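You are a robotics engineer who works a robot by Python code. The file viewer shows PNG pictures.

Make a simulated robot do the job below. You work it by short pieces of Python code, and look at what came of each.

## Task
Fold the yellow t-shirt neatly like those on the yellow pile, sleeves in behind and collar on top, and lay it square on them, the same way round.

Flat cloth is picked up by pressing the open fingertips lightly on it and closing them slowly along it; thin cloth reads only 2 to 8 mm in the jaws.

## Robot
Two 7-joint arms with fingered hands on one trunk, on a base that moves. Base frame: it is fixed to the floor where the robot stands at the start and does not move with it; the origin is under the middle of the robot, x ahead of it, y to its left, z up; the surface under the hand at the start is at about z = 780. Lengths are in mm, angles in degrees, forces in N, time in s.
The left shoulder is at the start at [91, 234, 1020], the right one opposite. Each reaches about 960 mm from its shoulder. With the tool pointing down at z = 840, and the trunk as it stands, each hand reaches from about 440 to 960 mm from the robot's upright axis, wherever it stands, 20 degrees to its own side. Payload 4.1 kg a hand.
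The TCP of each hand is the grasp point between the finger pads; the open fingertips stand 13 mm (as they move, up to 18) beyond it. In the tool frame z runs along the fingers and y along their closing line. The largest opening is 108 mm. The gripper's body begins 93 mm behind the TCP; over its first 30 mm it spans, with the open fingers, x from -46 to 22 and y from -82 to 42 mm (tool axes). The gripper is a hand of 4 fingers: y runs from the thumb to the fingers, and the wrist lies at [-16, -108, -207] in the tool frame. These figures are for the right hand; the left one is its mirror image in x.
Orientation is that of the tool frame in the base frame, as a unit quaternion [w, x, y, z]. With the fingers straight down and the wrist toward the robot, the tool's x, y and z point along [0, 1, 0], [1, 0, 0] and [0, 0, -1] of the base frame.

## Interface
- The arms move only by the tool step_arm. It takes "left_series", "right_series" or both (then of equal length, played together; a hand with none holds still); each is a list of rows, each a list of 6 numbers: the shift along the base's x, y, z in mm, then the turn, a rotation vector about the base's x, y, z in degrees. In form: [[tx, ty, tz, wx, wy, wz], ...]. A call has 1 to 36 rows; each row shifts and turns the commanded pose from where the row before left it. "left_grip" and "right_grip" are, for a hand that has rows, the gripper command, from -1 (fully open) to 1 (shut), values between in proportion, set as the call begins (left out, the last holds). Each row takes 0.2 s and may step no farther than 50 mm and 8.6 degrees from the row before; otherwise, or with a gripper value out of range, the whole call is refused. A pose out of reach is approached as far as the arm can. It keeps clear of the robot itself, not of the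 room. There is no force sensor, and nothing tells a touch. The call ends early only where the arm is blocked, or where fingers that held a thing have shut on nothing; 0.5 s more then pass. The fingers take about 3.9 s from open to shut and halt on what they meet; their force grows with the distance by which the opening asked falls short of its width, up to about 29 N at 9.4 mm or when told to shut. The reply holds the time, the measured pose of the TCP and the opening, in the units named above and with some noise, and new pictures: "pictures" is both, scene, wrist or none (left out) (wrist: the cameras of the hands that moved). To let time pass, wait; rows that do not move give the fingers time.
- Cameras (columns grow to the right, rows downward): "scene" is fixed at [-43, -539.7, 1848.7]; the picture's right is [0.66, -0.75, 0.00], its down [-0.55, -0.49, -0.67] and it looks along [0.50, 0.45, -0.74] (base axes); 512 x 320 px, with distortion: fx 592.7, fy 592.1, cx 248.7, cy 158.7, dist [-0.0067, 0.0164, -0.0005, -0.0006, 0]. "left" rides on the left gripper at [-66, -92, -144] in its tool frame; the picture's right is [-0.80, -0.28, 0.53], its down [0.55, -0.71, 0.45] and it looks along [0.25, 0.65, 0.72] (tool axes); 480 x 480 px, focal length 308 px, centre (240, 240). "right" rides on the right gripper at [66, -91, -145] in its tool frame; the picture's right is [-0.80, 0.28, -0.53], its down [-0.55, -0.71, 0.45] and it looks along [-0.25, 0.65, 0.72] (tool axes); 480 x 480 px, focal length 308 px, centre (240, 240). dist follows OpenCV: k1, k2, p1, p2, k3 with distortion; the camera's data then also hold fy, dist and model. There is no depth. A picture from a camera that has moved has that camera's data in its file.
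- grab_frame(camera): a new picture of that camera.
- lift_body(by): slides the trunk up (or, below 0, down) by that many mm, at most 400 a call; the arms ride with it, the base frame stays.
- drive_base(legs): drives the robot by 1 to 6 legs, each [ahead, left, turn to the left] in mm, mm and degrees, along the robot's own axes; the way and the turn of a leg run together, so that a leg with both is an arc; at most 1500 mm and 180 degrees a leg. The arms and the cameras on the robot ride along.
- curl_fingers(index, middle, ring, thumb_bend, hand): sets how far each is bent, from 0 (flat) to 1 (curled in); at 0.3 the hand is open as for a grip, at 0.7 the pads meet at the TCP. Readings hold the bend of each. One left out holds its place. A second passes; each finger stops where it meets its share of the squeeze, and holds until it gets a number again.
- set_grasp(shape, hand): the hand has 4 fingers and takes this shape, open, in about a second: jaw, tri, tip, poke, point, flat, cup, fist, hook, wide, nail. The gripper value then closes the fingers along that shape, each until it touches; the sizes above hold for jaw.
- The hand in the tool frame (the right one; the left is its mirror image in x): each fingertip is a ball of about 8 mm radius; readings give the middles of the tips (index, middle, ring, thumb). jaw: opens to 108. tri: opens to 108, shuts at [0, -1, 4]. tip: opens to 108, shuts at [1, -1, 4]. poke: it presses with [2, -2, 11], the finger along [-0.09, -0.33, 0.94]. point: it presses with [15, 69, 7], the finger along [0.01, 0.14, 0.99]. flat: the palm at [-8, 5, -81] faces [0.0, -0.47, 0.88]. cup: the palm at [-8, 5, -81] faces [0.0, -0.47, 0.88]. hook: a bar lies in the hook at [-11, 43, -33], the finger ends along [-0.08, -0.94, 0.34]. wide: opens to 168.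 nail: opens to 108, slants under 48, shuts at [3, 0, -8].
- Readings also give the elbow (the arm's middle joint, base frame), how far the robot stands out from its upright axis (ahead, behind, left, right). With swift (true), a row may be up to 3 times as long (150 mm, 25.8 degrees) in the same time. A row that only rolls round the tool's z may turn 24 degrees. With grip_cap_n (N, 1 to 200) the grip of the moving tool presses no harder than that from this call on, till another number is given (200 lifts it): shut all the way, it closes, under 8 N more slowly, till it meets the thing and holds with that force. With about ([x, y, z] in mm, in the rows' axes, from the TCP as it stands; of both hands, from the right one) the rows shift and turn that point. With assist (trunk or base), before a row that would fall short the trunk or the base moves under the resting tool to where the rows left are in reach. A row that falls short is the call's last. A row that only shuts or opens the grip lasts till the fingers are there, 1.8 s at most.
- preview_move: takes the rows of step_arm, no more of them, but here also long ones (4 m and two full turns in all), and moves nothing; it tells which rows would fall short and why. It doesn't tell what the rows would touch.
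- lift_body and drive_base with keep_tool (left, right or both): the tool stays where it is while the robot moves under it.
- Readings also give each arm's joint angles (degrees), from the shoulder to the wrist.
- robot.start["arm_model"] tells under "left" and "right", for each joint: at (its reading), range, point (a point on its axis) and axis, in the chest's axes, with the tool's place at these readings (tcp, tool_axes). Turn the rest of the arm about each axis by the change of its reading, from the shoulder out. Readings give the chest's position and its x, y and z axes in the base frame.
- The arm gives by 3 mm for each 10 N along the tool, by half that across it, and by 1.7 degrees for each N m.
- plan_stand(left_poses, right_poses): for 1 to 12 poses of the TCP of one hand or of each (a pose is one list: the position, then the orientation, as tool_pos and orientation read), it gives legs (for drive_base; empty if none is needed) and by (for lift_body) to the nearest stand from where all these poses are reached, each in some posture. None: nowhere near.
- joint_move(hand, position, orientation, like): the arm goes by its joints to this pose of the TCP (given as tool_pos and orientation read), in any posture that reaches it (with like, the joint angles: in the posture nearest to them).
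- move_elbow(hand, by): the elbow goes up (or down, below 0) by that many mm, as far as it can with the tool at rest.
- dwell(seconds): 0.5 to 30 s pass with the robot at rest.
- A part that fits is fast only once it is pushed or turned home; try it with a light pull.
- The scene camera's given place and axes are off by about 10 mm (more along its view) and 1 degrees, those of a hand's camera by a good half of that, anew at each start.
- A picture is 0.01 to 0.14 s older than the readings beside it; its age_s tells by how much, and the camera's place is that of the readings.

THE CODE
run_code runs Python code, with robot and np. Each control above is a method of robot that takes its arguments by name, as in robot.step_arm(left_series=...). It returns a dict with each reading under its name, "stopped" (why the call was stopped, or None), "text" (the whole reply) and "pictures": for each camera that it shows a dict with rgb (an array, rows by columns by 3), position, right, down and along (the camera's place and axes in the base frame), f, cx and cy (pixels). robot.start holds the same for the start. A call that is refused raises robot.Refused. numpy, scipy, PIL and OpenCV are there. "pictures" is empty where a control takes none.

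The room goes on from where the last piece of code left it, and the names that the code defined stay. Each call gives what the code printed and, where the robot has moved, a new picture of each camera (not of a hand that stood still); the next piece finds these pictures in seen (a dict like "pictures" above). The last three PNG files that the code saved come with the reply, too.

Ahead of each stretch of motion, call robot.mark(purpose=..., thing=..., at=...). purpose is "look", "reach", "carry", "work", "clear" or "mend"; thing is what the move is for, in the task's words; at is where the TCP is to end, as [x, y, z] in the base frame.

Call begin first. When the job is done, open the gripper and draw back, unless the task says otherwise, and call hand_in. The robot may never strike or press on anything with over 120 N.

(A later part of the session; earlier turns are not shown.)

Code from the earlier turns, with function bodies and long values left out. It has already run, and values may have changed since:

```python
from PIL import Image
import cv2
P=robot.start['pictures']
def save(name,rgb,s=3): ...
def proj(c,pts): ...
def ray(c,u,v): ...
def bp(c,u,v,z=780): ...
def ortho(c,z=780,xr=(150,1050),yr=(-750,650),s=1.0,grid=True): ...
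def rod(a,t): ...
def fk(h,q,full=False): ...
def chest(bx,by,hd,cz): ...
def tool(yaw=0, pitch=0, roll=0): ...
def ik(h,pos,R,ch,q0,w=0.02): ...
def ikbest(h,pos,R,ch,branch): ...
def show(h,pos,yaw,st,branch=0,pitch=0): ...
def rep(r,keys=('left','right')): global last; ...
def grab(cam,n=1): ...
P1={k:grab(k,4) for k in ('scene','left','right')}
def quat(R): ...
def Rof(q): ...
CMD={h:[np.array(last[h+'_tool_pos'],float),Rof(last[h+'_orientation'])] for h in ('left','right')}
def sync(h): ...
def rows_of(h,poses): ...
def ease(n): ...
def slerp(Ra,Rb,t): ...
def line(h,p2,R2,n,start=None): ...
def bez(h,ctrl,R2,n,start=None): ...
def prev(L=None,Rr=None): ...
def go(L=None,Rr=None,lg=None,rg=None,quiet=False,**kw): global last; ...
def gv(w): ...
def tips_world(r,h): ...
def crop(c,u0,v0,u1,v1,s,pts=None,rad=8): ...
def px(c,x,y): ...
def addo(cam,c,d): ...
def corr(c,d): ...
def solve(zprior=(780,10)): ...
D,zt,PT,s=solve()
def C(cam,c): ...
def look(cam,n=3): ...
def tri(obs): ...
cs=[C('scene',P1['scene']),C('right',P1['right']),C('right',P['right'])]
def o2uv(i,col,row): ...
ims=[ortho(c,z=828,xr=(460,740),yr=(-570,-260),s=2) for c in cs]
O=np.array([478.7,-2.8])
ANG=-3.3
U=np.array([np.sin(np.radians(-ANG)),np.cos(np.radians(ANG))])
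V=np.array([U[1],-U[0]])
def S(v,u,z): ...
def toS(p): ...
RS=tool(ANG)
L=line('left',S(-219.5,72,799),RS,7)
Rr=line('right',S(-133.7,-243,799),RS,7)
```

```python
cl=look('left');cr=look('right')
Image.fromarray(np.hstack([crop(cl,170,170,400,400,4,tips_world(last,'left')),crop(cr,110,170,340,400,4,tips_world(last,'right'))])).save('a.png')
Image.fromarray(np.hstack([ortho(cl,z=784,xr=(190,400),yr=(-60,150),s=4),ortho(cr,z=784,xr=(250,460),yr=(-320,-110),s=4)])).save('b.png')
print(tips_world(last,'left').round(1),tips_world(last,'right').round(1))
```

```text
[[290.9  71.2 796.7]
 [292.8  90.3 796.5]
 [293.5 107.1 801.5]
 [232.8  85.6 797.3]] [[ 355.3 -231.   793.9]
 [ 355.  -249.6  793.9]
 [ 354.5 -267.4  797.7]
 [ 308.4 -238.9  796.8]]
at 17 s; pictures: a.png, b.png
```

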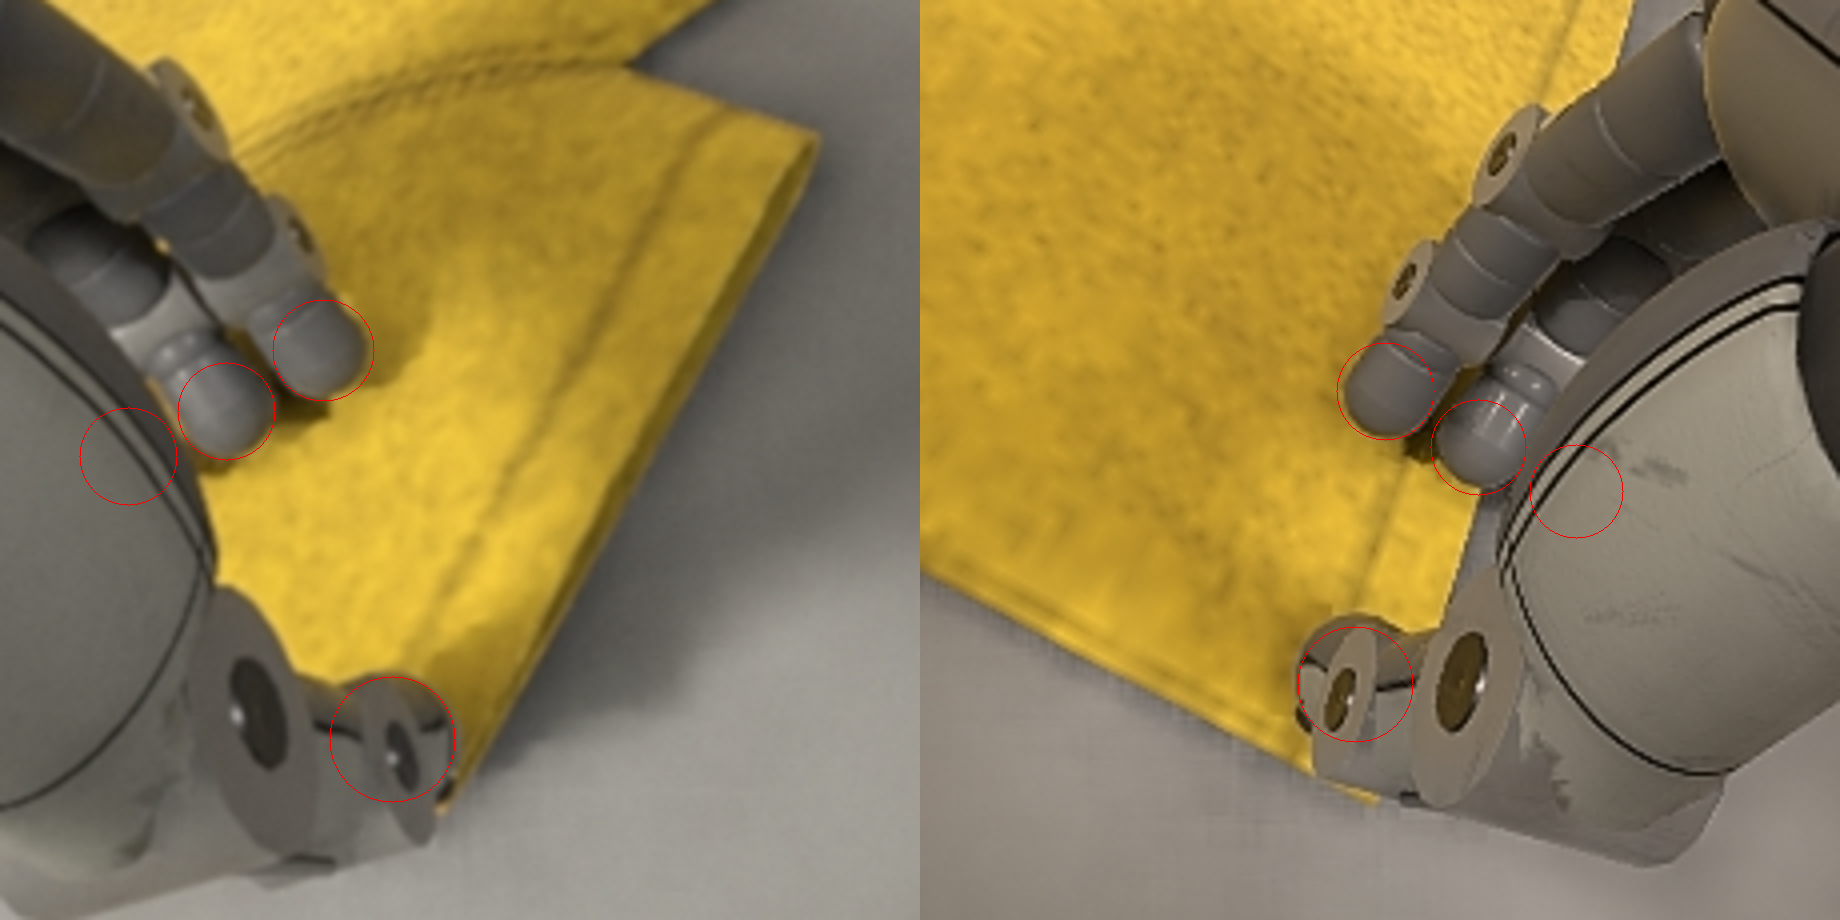

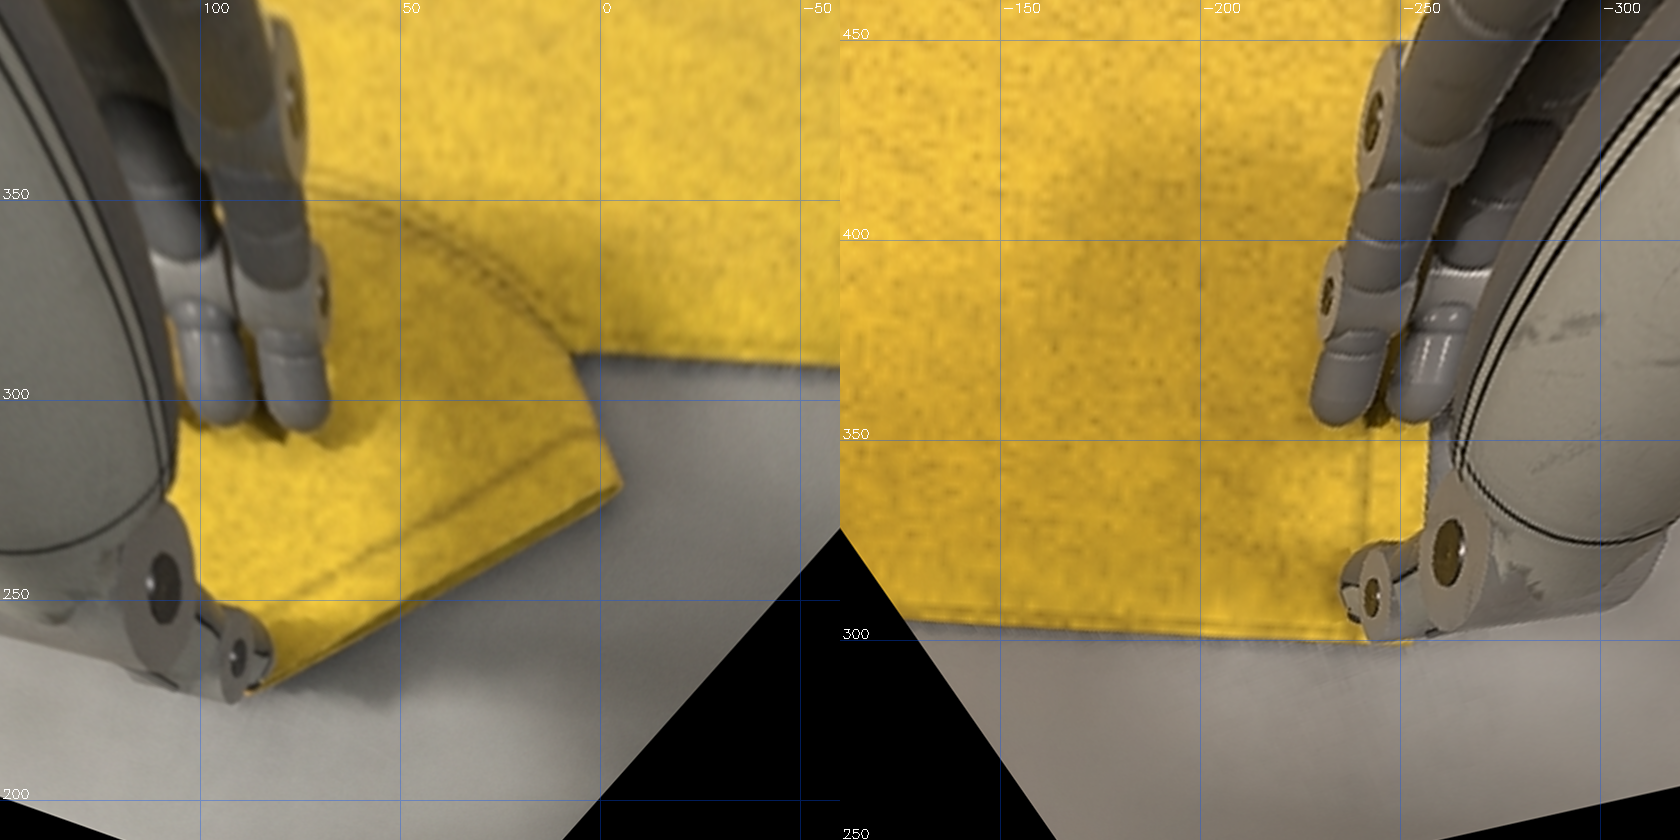

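```python
L=line('left',S(-219,72,792),RS,3);Rr=line('right',S(-134.5,-242,792.5),tool(ANG,2.5),3)
r=go(L,Rr)
print(tips_world(last,'left').round(1),tips_world(last,'right').round(1))
```

```text
t 18.5 stopped None base [-161.4, -104.1, 0.3] chest [-157.2, -102.8, 1314.9]
left [262.4, 81.4, 794.4] [0.001, 0.726, 0.688, 0.002] w 44.5 q [16.7, 50.0, -75.1, 122.5, -10.3, -70.5, 85.3]
   tips [[-7.7, 29.5, 3.8], [10.3, 30.2, 4.0], [27.1, 29.9, -1.0], [2.2, -29.5, 3.2]] [0.54, 0.54, 0.53, 0.53]
right [330.7, -237.3, 794.1] [0.014, 0.726, 0.688, 0.011] w 36.4 q [26.7, 41.4, -77.9, 114.1, -5.9, -77.1, 92.5]
   tips [[8.9, 24.9, 3.8], [-9.6, 24.8, 4.7], [-27.4, 25.2, 0.9], [-1.9, -26.2, 3.5]] [0.57, 0.57, 0.57, 0.56]
   left meas-cmd [-1.8 -0.3  2.4] rot [ 0.1 -0.2  0.2] w 44.5
   right meas-cmd [ 0.2 -0.6  1.6] rot [-0.2  0.5  0.2] w 36.4
[[291.5  72.1 790.7]
 [293.1  90.1 790.5]
 [293.7 106.9 795.6]
 [233.1  85.2 791.1]] [[ 356.2 -229.8  791.2]
 [ 355.1 -248.2  790.3]
 [ 354.4 -266.   794.2]
 [ 304.6 -237.8  789.7]]
at 19 s; pictures: scene, right, left
```

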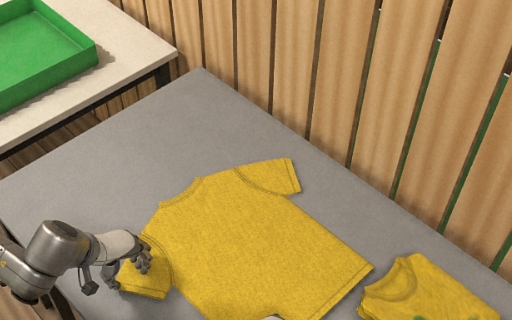

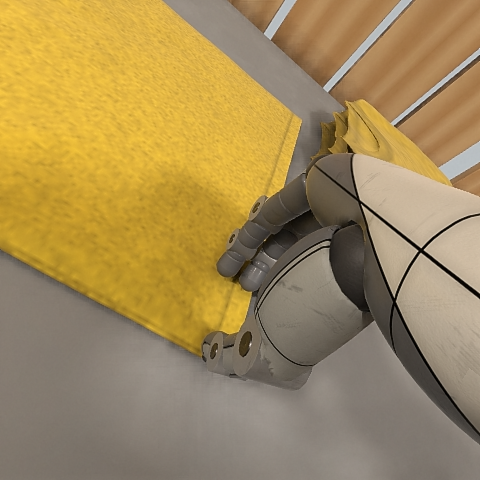

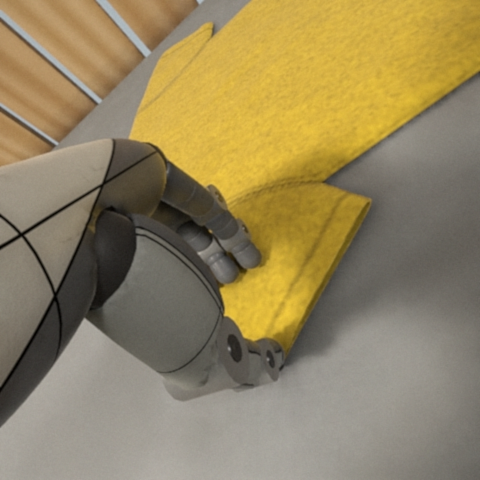

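```python
def pinch_rows(h,d,dist,dz=0,n=9,rate=2.7):
    p,R=CMD[h];d=np.r_[d[:2],0]
    return [(p+d*min(dist,rate*(i+1))+np.array([0,0,dz*min(1,(i+1)/2)]),R) for i in range(n)]
robot.mark(purpose='reach',thing='near sleeve and near hem corner of the yellow t-shirt',at=[float(a) for a in S(-199,72,792)])
r=go(pinch_rows('left',V,19,-0.7),pinch_rows('right',V,15),lg=1,rg=1)
cl=look('left');cr=look('right')
Image.fromarray(np.hstack([crop(cl,170,170,400,400,4),crop(cr,110,170,340,400,4)])).save('a.png')
```

```text
t 20.9 stopped None base [-161.4, -104.1, 0.3] chest [-157.3, -103.0, 1314.0]
left [282.2, 79.8, 795.1] [0.001, 0.727, 0.687, 0.001] w 0.0 q [18.5, 49.3, -74.0, 120.9, -7.7, -69.8, 84.2]
   tips [[-8.7, 4.8, 4.9], [10.1, 3.7, 5.5], [27.2, -0.4, 0.3], [0.5, -10.6, 4.5]] [0.7, 0.71, 0.72, 0.7]
right [345.3, -238.4, 794.6] [0.014, 0.726, 0.687, 0.011] w 0.0 q [28.4, 41.4, -77.7, 112.7, -4.2, -76.0, 92.4]
   tips [[7.9, 0.3, 4.1], [-10.4, 0.1, 4.1], [-27.4, 1.3, 0.3], [0.5, -13.0, 3.5]] [0.7, 0.71, 0.72, 0.68]
   left meas-cmd [-1.  -0.8  3.8] rot [-0.  -0.2  0.1] w 0.0
   right meas-cmd [-0.2 -0.9  2.1] rot [-0.2  0.5  0.1] w 0.0
at 21 s; pictures: scene, right, left, a.png
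```

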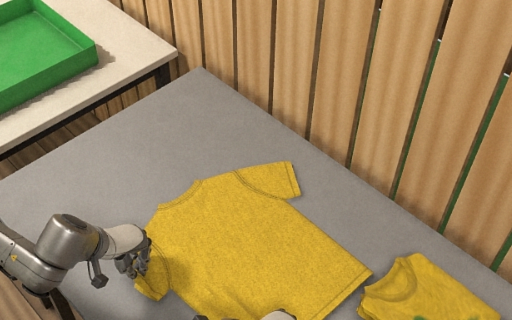

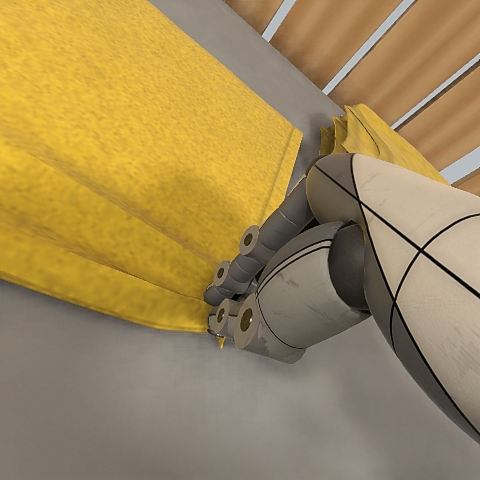

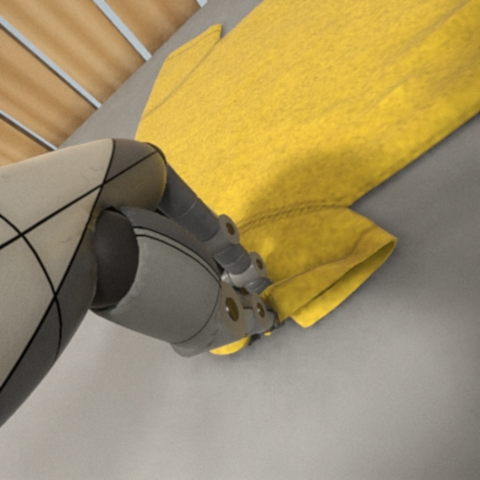

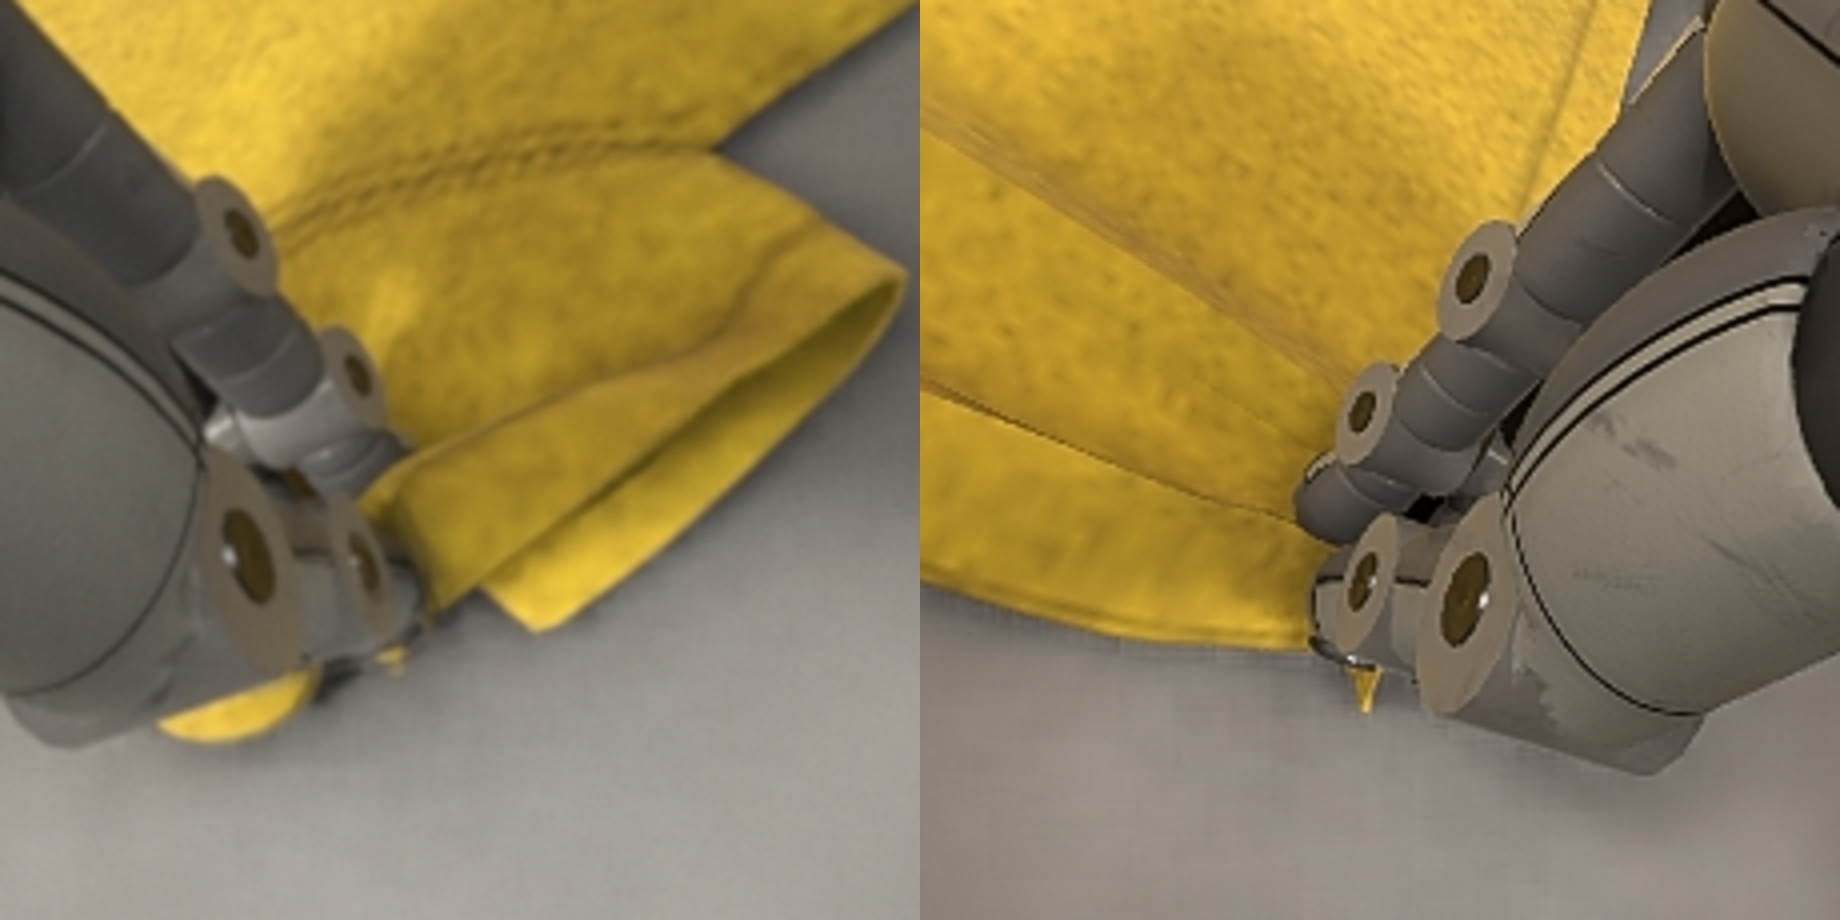

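```python
def orthoS(c,z=783,vr=(-300,300),ur=(-330,260),s=2.0,step=50):
    vs=np.arange(vr[1],vr[0],-1/s);us=np.arange(ur[1],ur[0],-1/s)
    Uu,Vv=np.meshgrid(us,vs)
    XY=O+Vv[...,None]*V+Uu[...,None]*U
    uv=proj(c,np.concatenate([XY,np.full(Uu.shape+(1,),float(z))],-1)).astype(np.float32)
    im=np.ascontiguousarray(cv2.remap(c['rgb'],uv[...,0],uv[...,1],cv2.INTER_CUBIC,borderValue=(0,0,0)));g=im.copy()
    vv=range(int(np.ceil(vr[0]/step)*step),vr[1],step);uu=range(int(np.ceil(ur[0]/step)*step),ur[1],step)
    for v in vv: r_=int((vr[1]-v)*s);cv2.line(g,(0,r_),(im.shape[1],r_),(0,80,255),1)
    for u in uu: q=int((ur[1]-u)*s);cv2.line(g,(q,0),(q,im.shape[0]),(0,80,255),1)
    im=cv2.addWeighted(im,0.7,g,0.3,0)
    for v in vv: cv2.putText(im,str(v),(2,int((vr[1]-v)*s)-2),0,0.45,(255,255,255),1)
    for u in uu: cv2.putText(im,str(u),(int((ur[1]-u)*s)+2,12),0,0.45,(255,255,255),1)
    return im
cs_=look('scene')
Image.fromarray(orthoS(cs_)).save('a.png')
print(toS(last['left_tool_pos']),toS(last['right_tool_pos']))
```

```text
[-200.9   71.2] [-119.6 -242.9]
at 21 s; pictures: a.png
```

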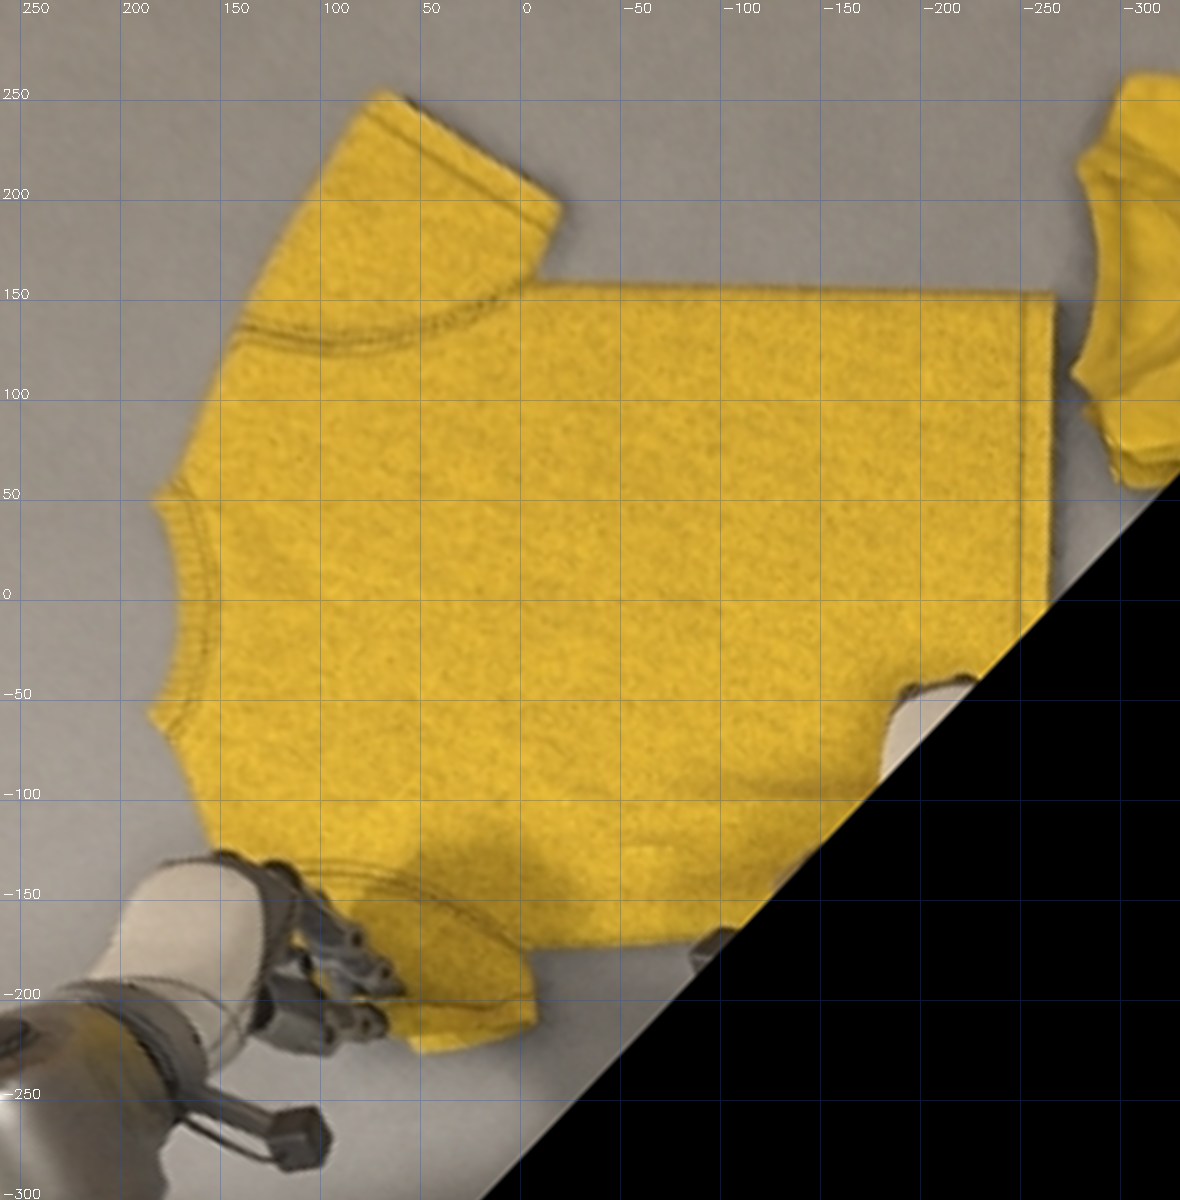

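```python
def setframe(o,ang):
    global O,ANG,U,V
    O=np.array(o[:2],float);ANG=ang
    U=np.array([np.sin(np.radians(-ANG)),np.cos(np.radians(ANG))]);V=np.array([U[1],-U[0]])
setframe(S(-7.5,-3.5,0),-4.45)
print(toS(CMD['left'][0]),toS(CMD['right'][0]))
def arc(h,v1,u1,z1,top,R2,n,off=(0,-4,4)):
    # the pinch point (off, tool frame) runs on a half ellipse
    p,R=CMD[h];off=np.array(off,float);P0=p+R@off;v0,u0=toS(P0);z0=P0[2];out=[]
    for t in ease(n):
        a=np.pi*t;w=(1-np.cos(a))/2;w=0.8*w+0.2*t
        Pp=S(v0+(v1-v0)*w,u0+(u1-u0)*w,z0+(z1-z0)*w+(top-(z0+z1)/2)*np.sin(a))
        Rt=slerp(R,R2,t);out.append((Pp-Rt@off,Rt))
    return out
AL=arc('left',12,72,803,880,tool(ANG,-28),16,(0,-3.5,4));AR=arc('right',-68,-241,800,811,tool(ANG,-28),16,(0,-6.4,4))
t=prev(AL,AR)
```

```text
[-194.    71.6] [-107.2 -240.7]
left_series 16 max step 24.0 2.2
right_series 16 max step 5.4 2.4
every row is in reach
left fingertips at the last pose, as now bent (base frame): [[493.0, 55.0, 799.0], [494.0, 75.0, 801.0], [494.0, 91.0, 806.0], [482.0, 63.0, 806.0]]
right fingertips at the last pose, as now bent (base frame): [[393.0, -233.0, 796.0], [389.0, -253.0, 797.0], [391.0, -269.0, 800.0], [381.0, -240.0, 803.0]]
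at 21 s; pictures: scene
```

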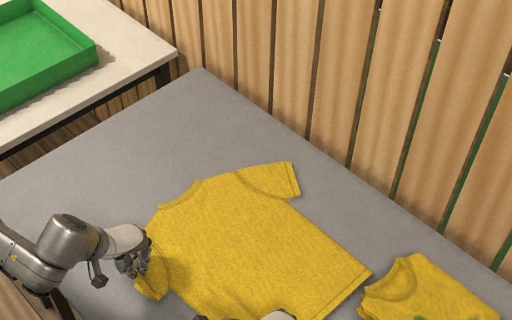

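```python
robot.mark(purpose='work',thing='fold the near side and sleeve of the yellow t-shirt onto its back',at=[float(a) for a in AL[-1][0]])
r=go(AL[:10],AR[:10])
cs_=look('scene');save('a.png',cs_['rgb'][140:,80:400],4)
```

```text
t 23.9 stopped None base [-161.4, -104.1, 0.3] chest [-153.7, -103.5, 1314.9]
left [433.3, 68.5, 877.5] [-0.118, 0.722, 0.672, -0.11] w 0.0 q [45.7, 45.4, -65.9, 107.2, 42.6, -76.0, 65.9]
   tips [[-8.9, 3.8, 5.2], [10.5, 3.6, 4.1], [27.2, -0.4, 0.3], [-0.2, -8.5, 4.2]] [0.7, 0.71, 0.72, 0.7]
right [379.1, -241.7, 813.2] [-0.114, 0.721, 0.675, -0.106] w 0.0 q [39.0, 41.7, -71.6, 109.1, 30.2, -77.3, 81.5]
   tips [[8.7, 1.5, 4.3], [-10.5, 0.4, 3.7], [-27.4, 1.3, 0.3], [0.5, -10.1, 3.2]] [0.7, 0.72, 0.72, 0.69]
   left meas-cmd [-0.8 -0.6  1.2] rot [-0.1  0.3 -0.1] w 0.0
   right meas-cmd [ 0.1 -1.4 -0.3] rot [0.  0.5 0.3] w 0.0
at 25 s; pictures: scene, right, left, a.png
```

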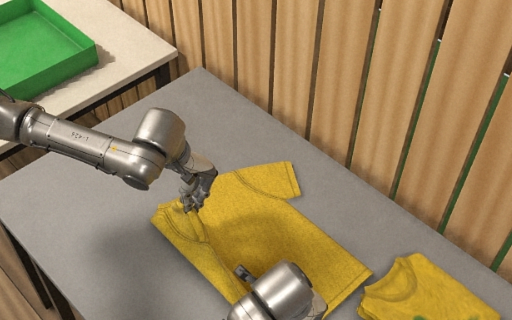

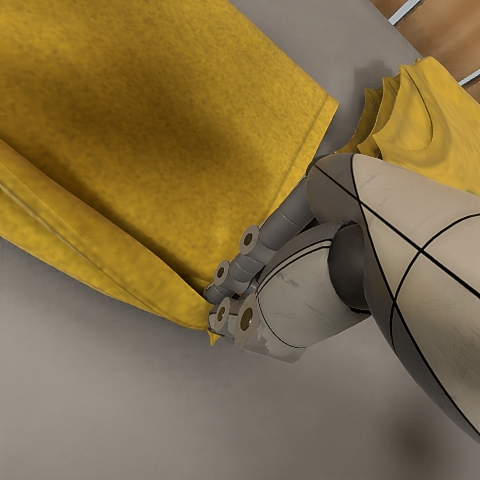

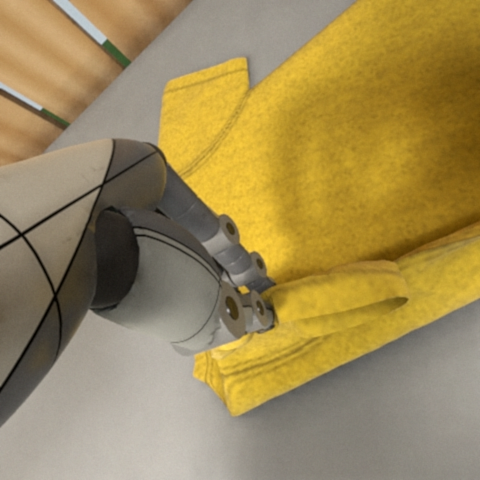

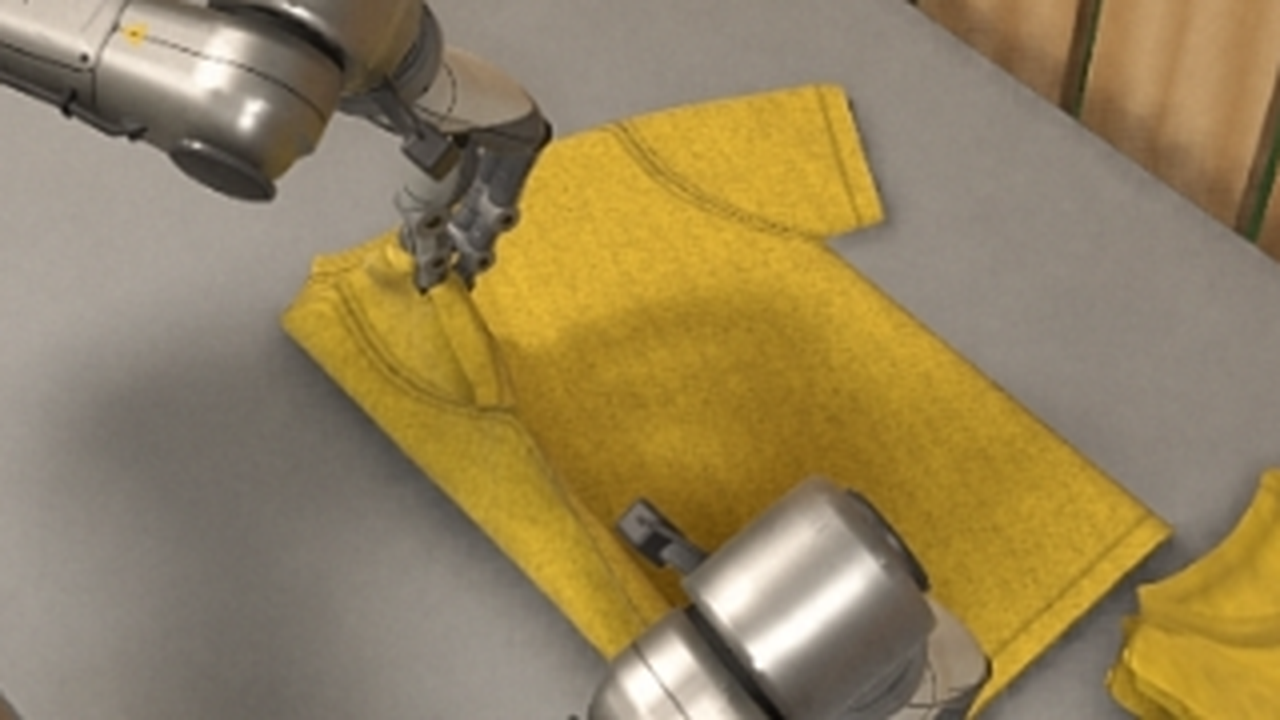

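```python
r=go(AL[10:],AR[10:])
cs_=look('scene');cl=look('left');cr=look('right')
Image.fromarray(np.hstack([orthoS(c,z=787,vr=(-200,280),s=1.5) for c in (cs_,cr)])).save('a.png')
Image.fromarray(orthoS(cl,z=787,vr=(-200,280),s=1.5)).save('b.png')
```

```text
t 26.3 stopped None base [-161.4, -104.1, 0.3] chest [-153.8, -103.3, 1314.6]
left [492.3, 64.0, 805.7] [-0.178, 0.713, 0.659, -0.164] w 0.0 q [51.4, 33.5, -68.9, 78.0, 55.1, -69.6, 50.8]
   tips [[-8.9, 3.8, 5.2], [11.3, 3.0, 4.7], [27.2, -0.4, 0.3], [-0.2, -8.5, 4.2]] [0.7, 0.71, 0.72, 0.7]
right [392.0, -242.1, 800.7] [-0.178, 0.71, 0.661, -0.166] w 0.0 q [42.8, 39.0, -69.7, 100.1, 44.9, -77.2, 74.0]
   tips [[8.7, 1.5, 4.3], [-10.5, 0.4, 3.7], [-27.4, 1.3, 0.3], [0.5, -10.1, 3.2]] [0.7, 0.72, 0.72, 0.69]
   left meas-cmd [-1.2 -0.6  0.8] rot [ 0.  -0.  -0.1] w 0.0
   right meas-cmd [-0.  -0.7  0.2] rot [-0.   0.2  0.4] w 0.0
at 27 s; pictures: scene, right, left, a.png, b.png
```

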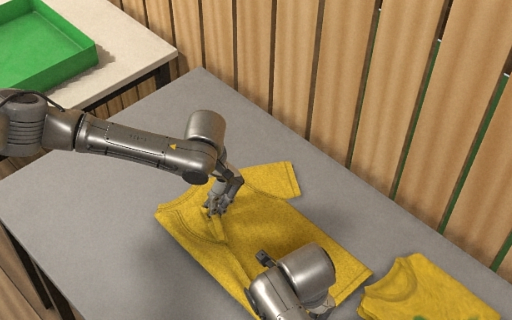

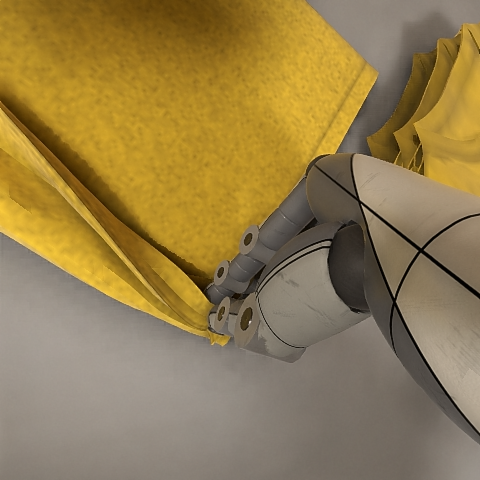

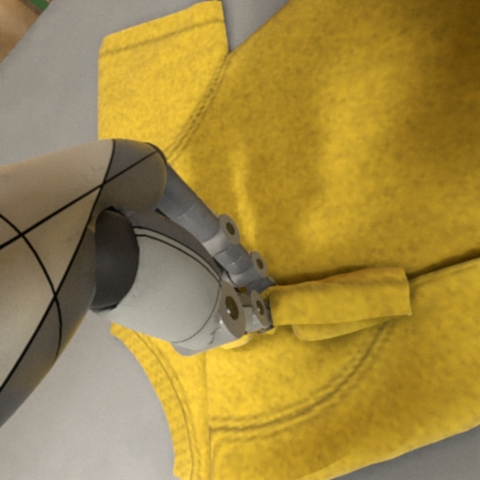

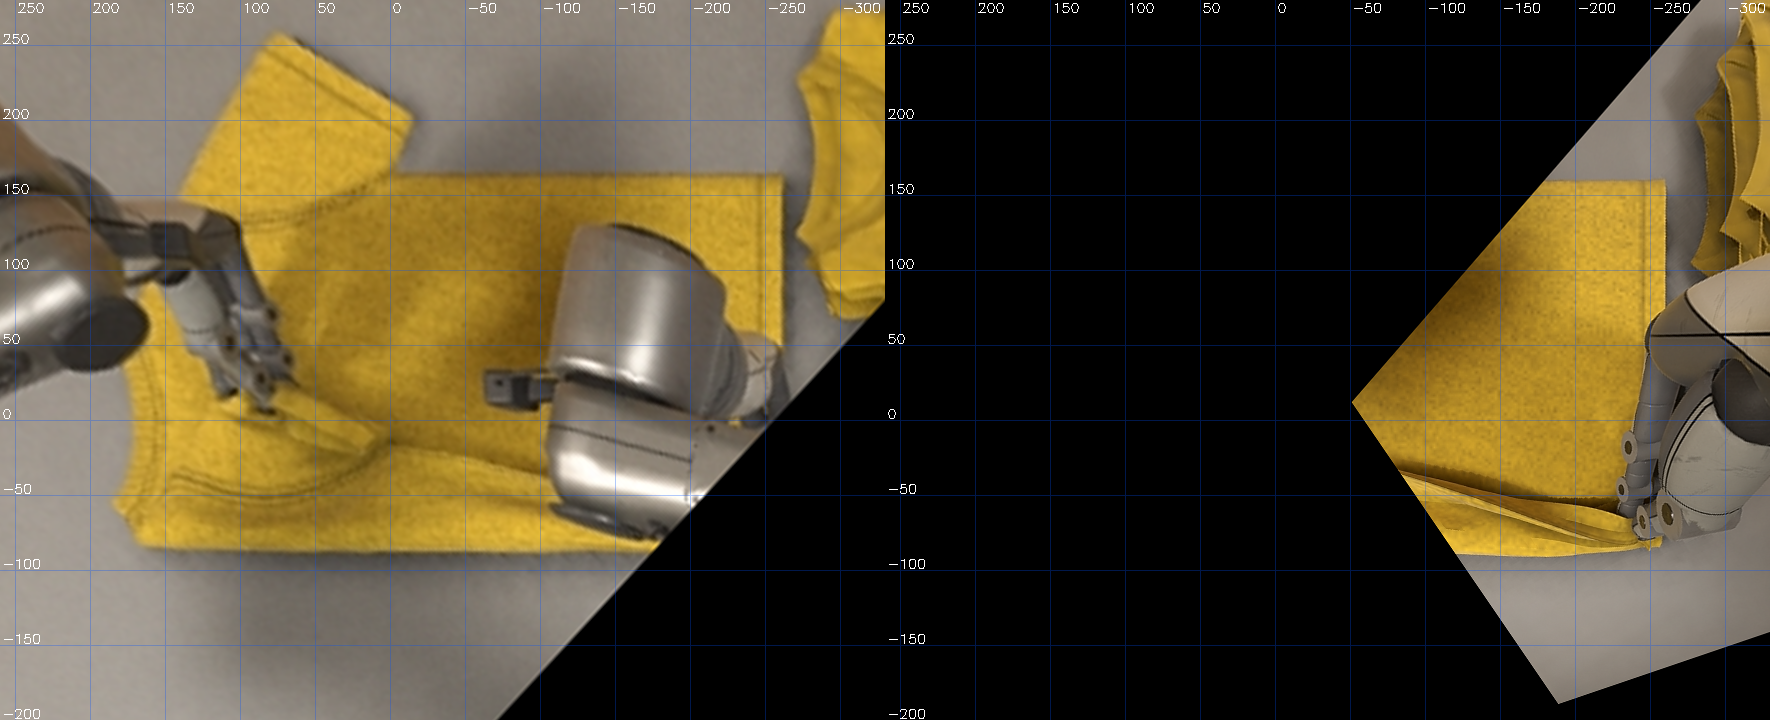

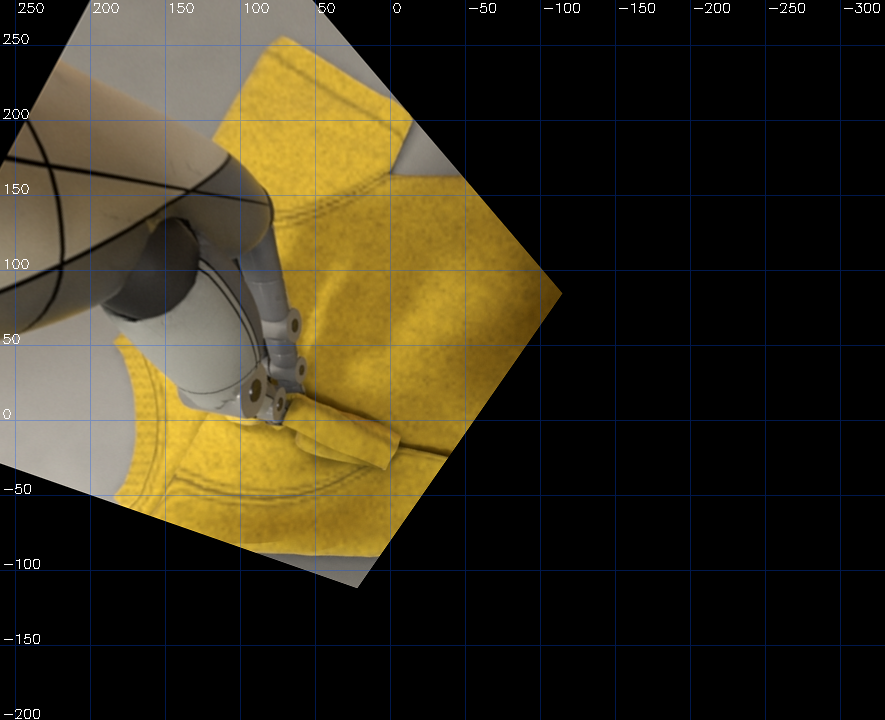

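```python
def seq(h,way):
    # way: list of (pos,R,n) linear pieces
    p,R=CMD[h];out=[]
    for p2,R2,n in way:
        p2=np.asarray(p2,float)
        out+=[(p+(p2-p)*(i+1)/n,slerp(R,R2,(i+1)/n)) for i in range(n)];p,R=p2,R2
    return out
print(toS(CMD['left'][0]),CMD['left'][0][2],toS(CMD['right'][0]),CMD['right'][0][2])
L=seq('left',[(S(30,72,807),tool(ANG,-14),4),(S(55,72,805),tool(ANG,-4),3),(S(95,72,805),tool(ANG,0),4),(S(125,72,825),tool(ANG,0),2),(S(160,72,870),tool(ANG,0),3)])
Rr=seq('right',[(S(-52,-241,806),tool(ANG,-14),4),(S(-30,-241,805),tool(ANG,-4),3),(S(5,-241,805),tool(ANG,0),4),(S(30,-241,825),tool(ANG,0),2),(S(55,-241,870),tool(ANG,0),3)])
t=prev(L,Rr)
if 'every row' in t:
    robot.mark(purpose='clear',thing='near flap of the yellow t-shirt',at=[float(a) for a in L[-1][0]])
    r=go(L,Rr,lg=gv(26),rg=gv(26))
    cs_=look('scene');save('a.png',cs_['rgb'][140:,80:400],4)
```

```text
[17. 72.] 804.8886399016851 [ -60.5 -241. ] 800.527172369606
left_series 16 max step 19.0 3.5
right_series 16 max step 17.2 3.5
every row is in reach
left fingertips at the last pose, as now bent (base frame): [[638.0, 43.0, 866.0], [638.0, 63.0, 866.0], [637.0, 79.0, 871.0], [627.0, 52.0, 867.0]]
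right fingertips at the last pose, as now bent (base frame): [[510.0, -242.0, 866.0], [506.0, -262.0, 866.0], [506.0, -278.0, 870.0], [497.0, -250.0, 867.0]]
t 30.6 stopped None base [-161.4, -104.1, 0.3] chest [-153.7, -103.4, 1314.1]
left [634.7, 52.0, 870.7] [-0.001, 0.735, 0.678, 0.001] w 27.2 q [54.3, 30.8, -66.8, 69.7, 33.0, -51.6, 57.0]
   tips [[-9.4, 21.0, 4.3], [10.0, 21.1, 4.3], [27.4, 22.0, 0.5], [1.3, -20.9, 3.1]] [0.6, 0.6, 0.6, 0.6]
right [506.8, -251.3, 870.1] [-0.001, 0.733, 0.68, -0.002] w 26.5 q [45.1, 40.7, -70.0, 99.8, 19.2, -70.3, 81.5]
   tips [[8.8, 21.3, 4.5], [-10.8, 20.6, 3.4], [-27.1, 20.6, 1.2], [-0.5, -22.5, 3.2]] [0.61, 0.6, 0.6, 0.61]
   left meas-cmd [-1.4 -1.5  0.7] rot [ 0.2 -0.  -0.2] w 27.2
   right meas-cmd [-0.3 -0.9  0.1] rot [-0.1  0.2  0.2] w 26.5
at 31 s; pictures: scene, right, left, a.png
```

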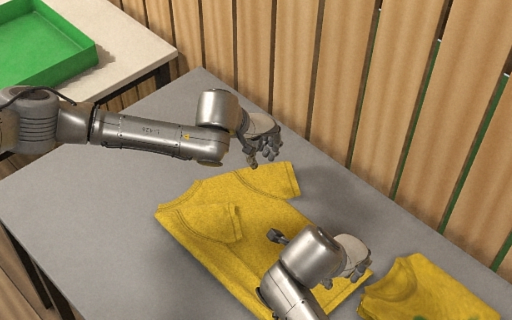

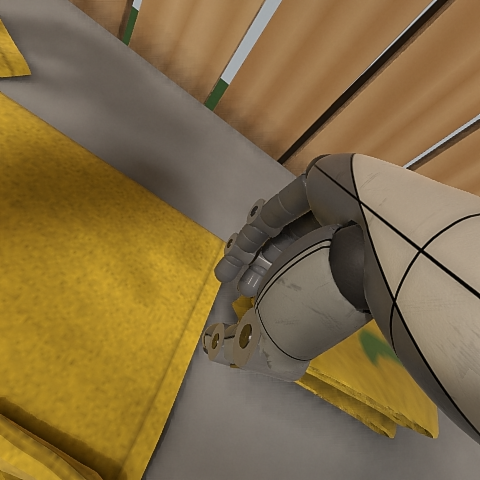

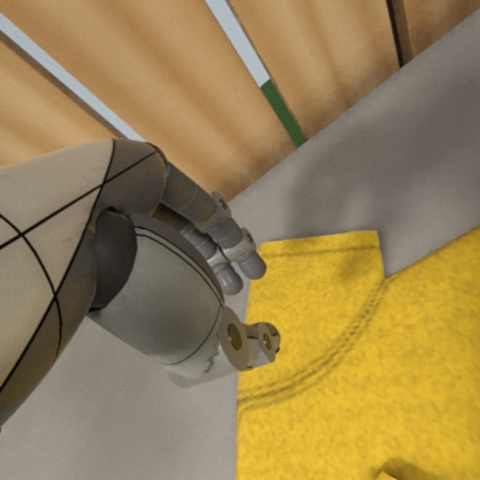

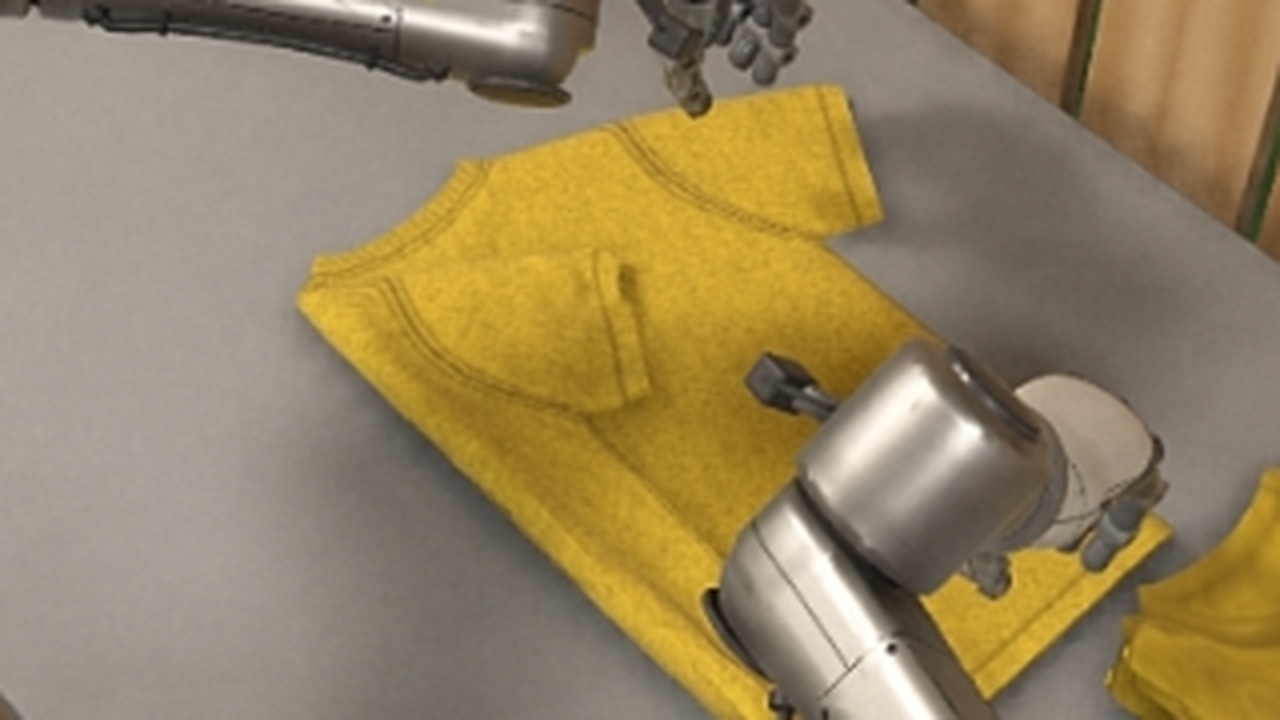

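```python
cl=look('left');cr=look('right')
Image.fromarray(np.hstack([orthoS(c,z=785,vr=(-150,290),s=1.6) for c in (cs_,cr)])).save('a.png')
Image.fromarray(orthoS(cl,z=784,vr=(0,290),ur=(-100,200),s=2.5)).save('b.png')
Image.fromarray(crop(cr,0,340,200,480,6)).save('c.png')
```

```text
at 31 s; pictures: a.png, b.png, c.png
```

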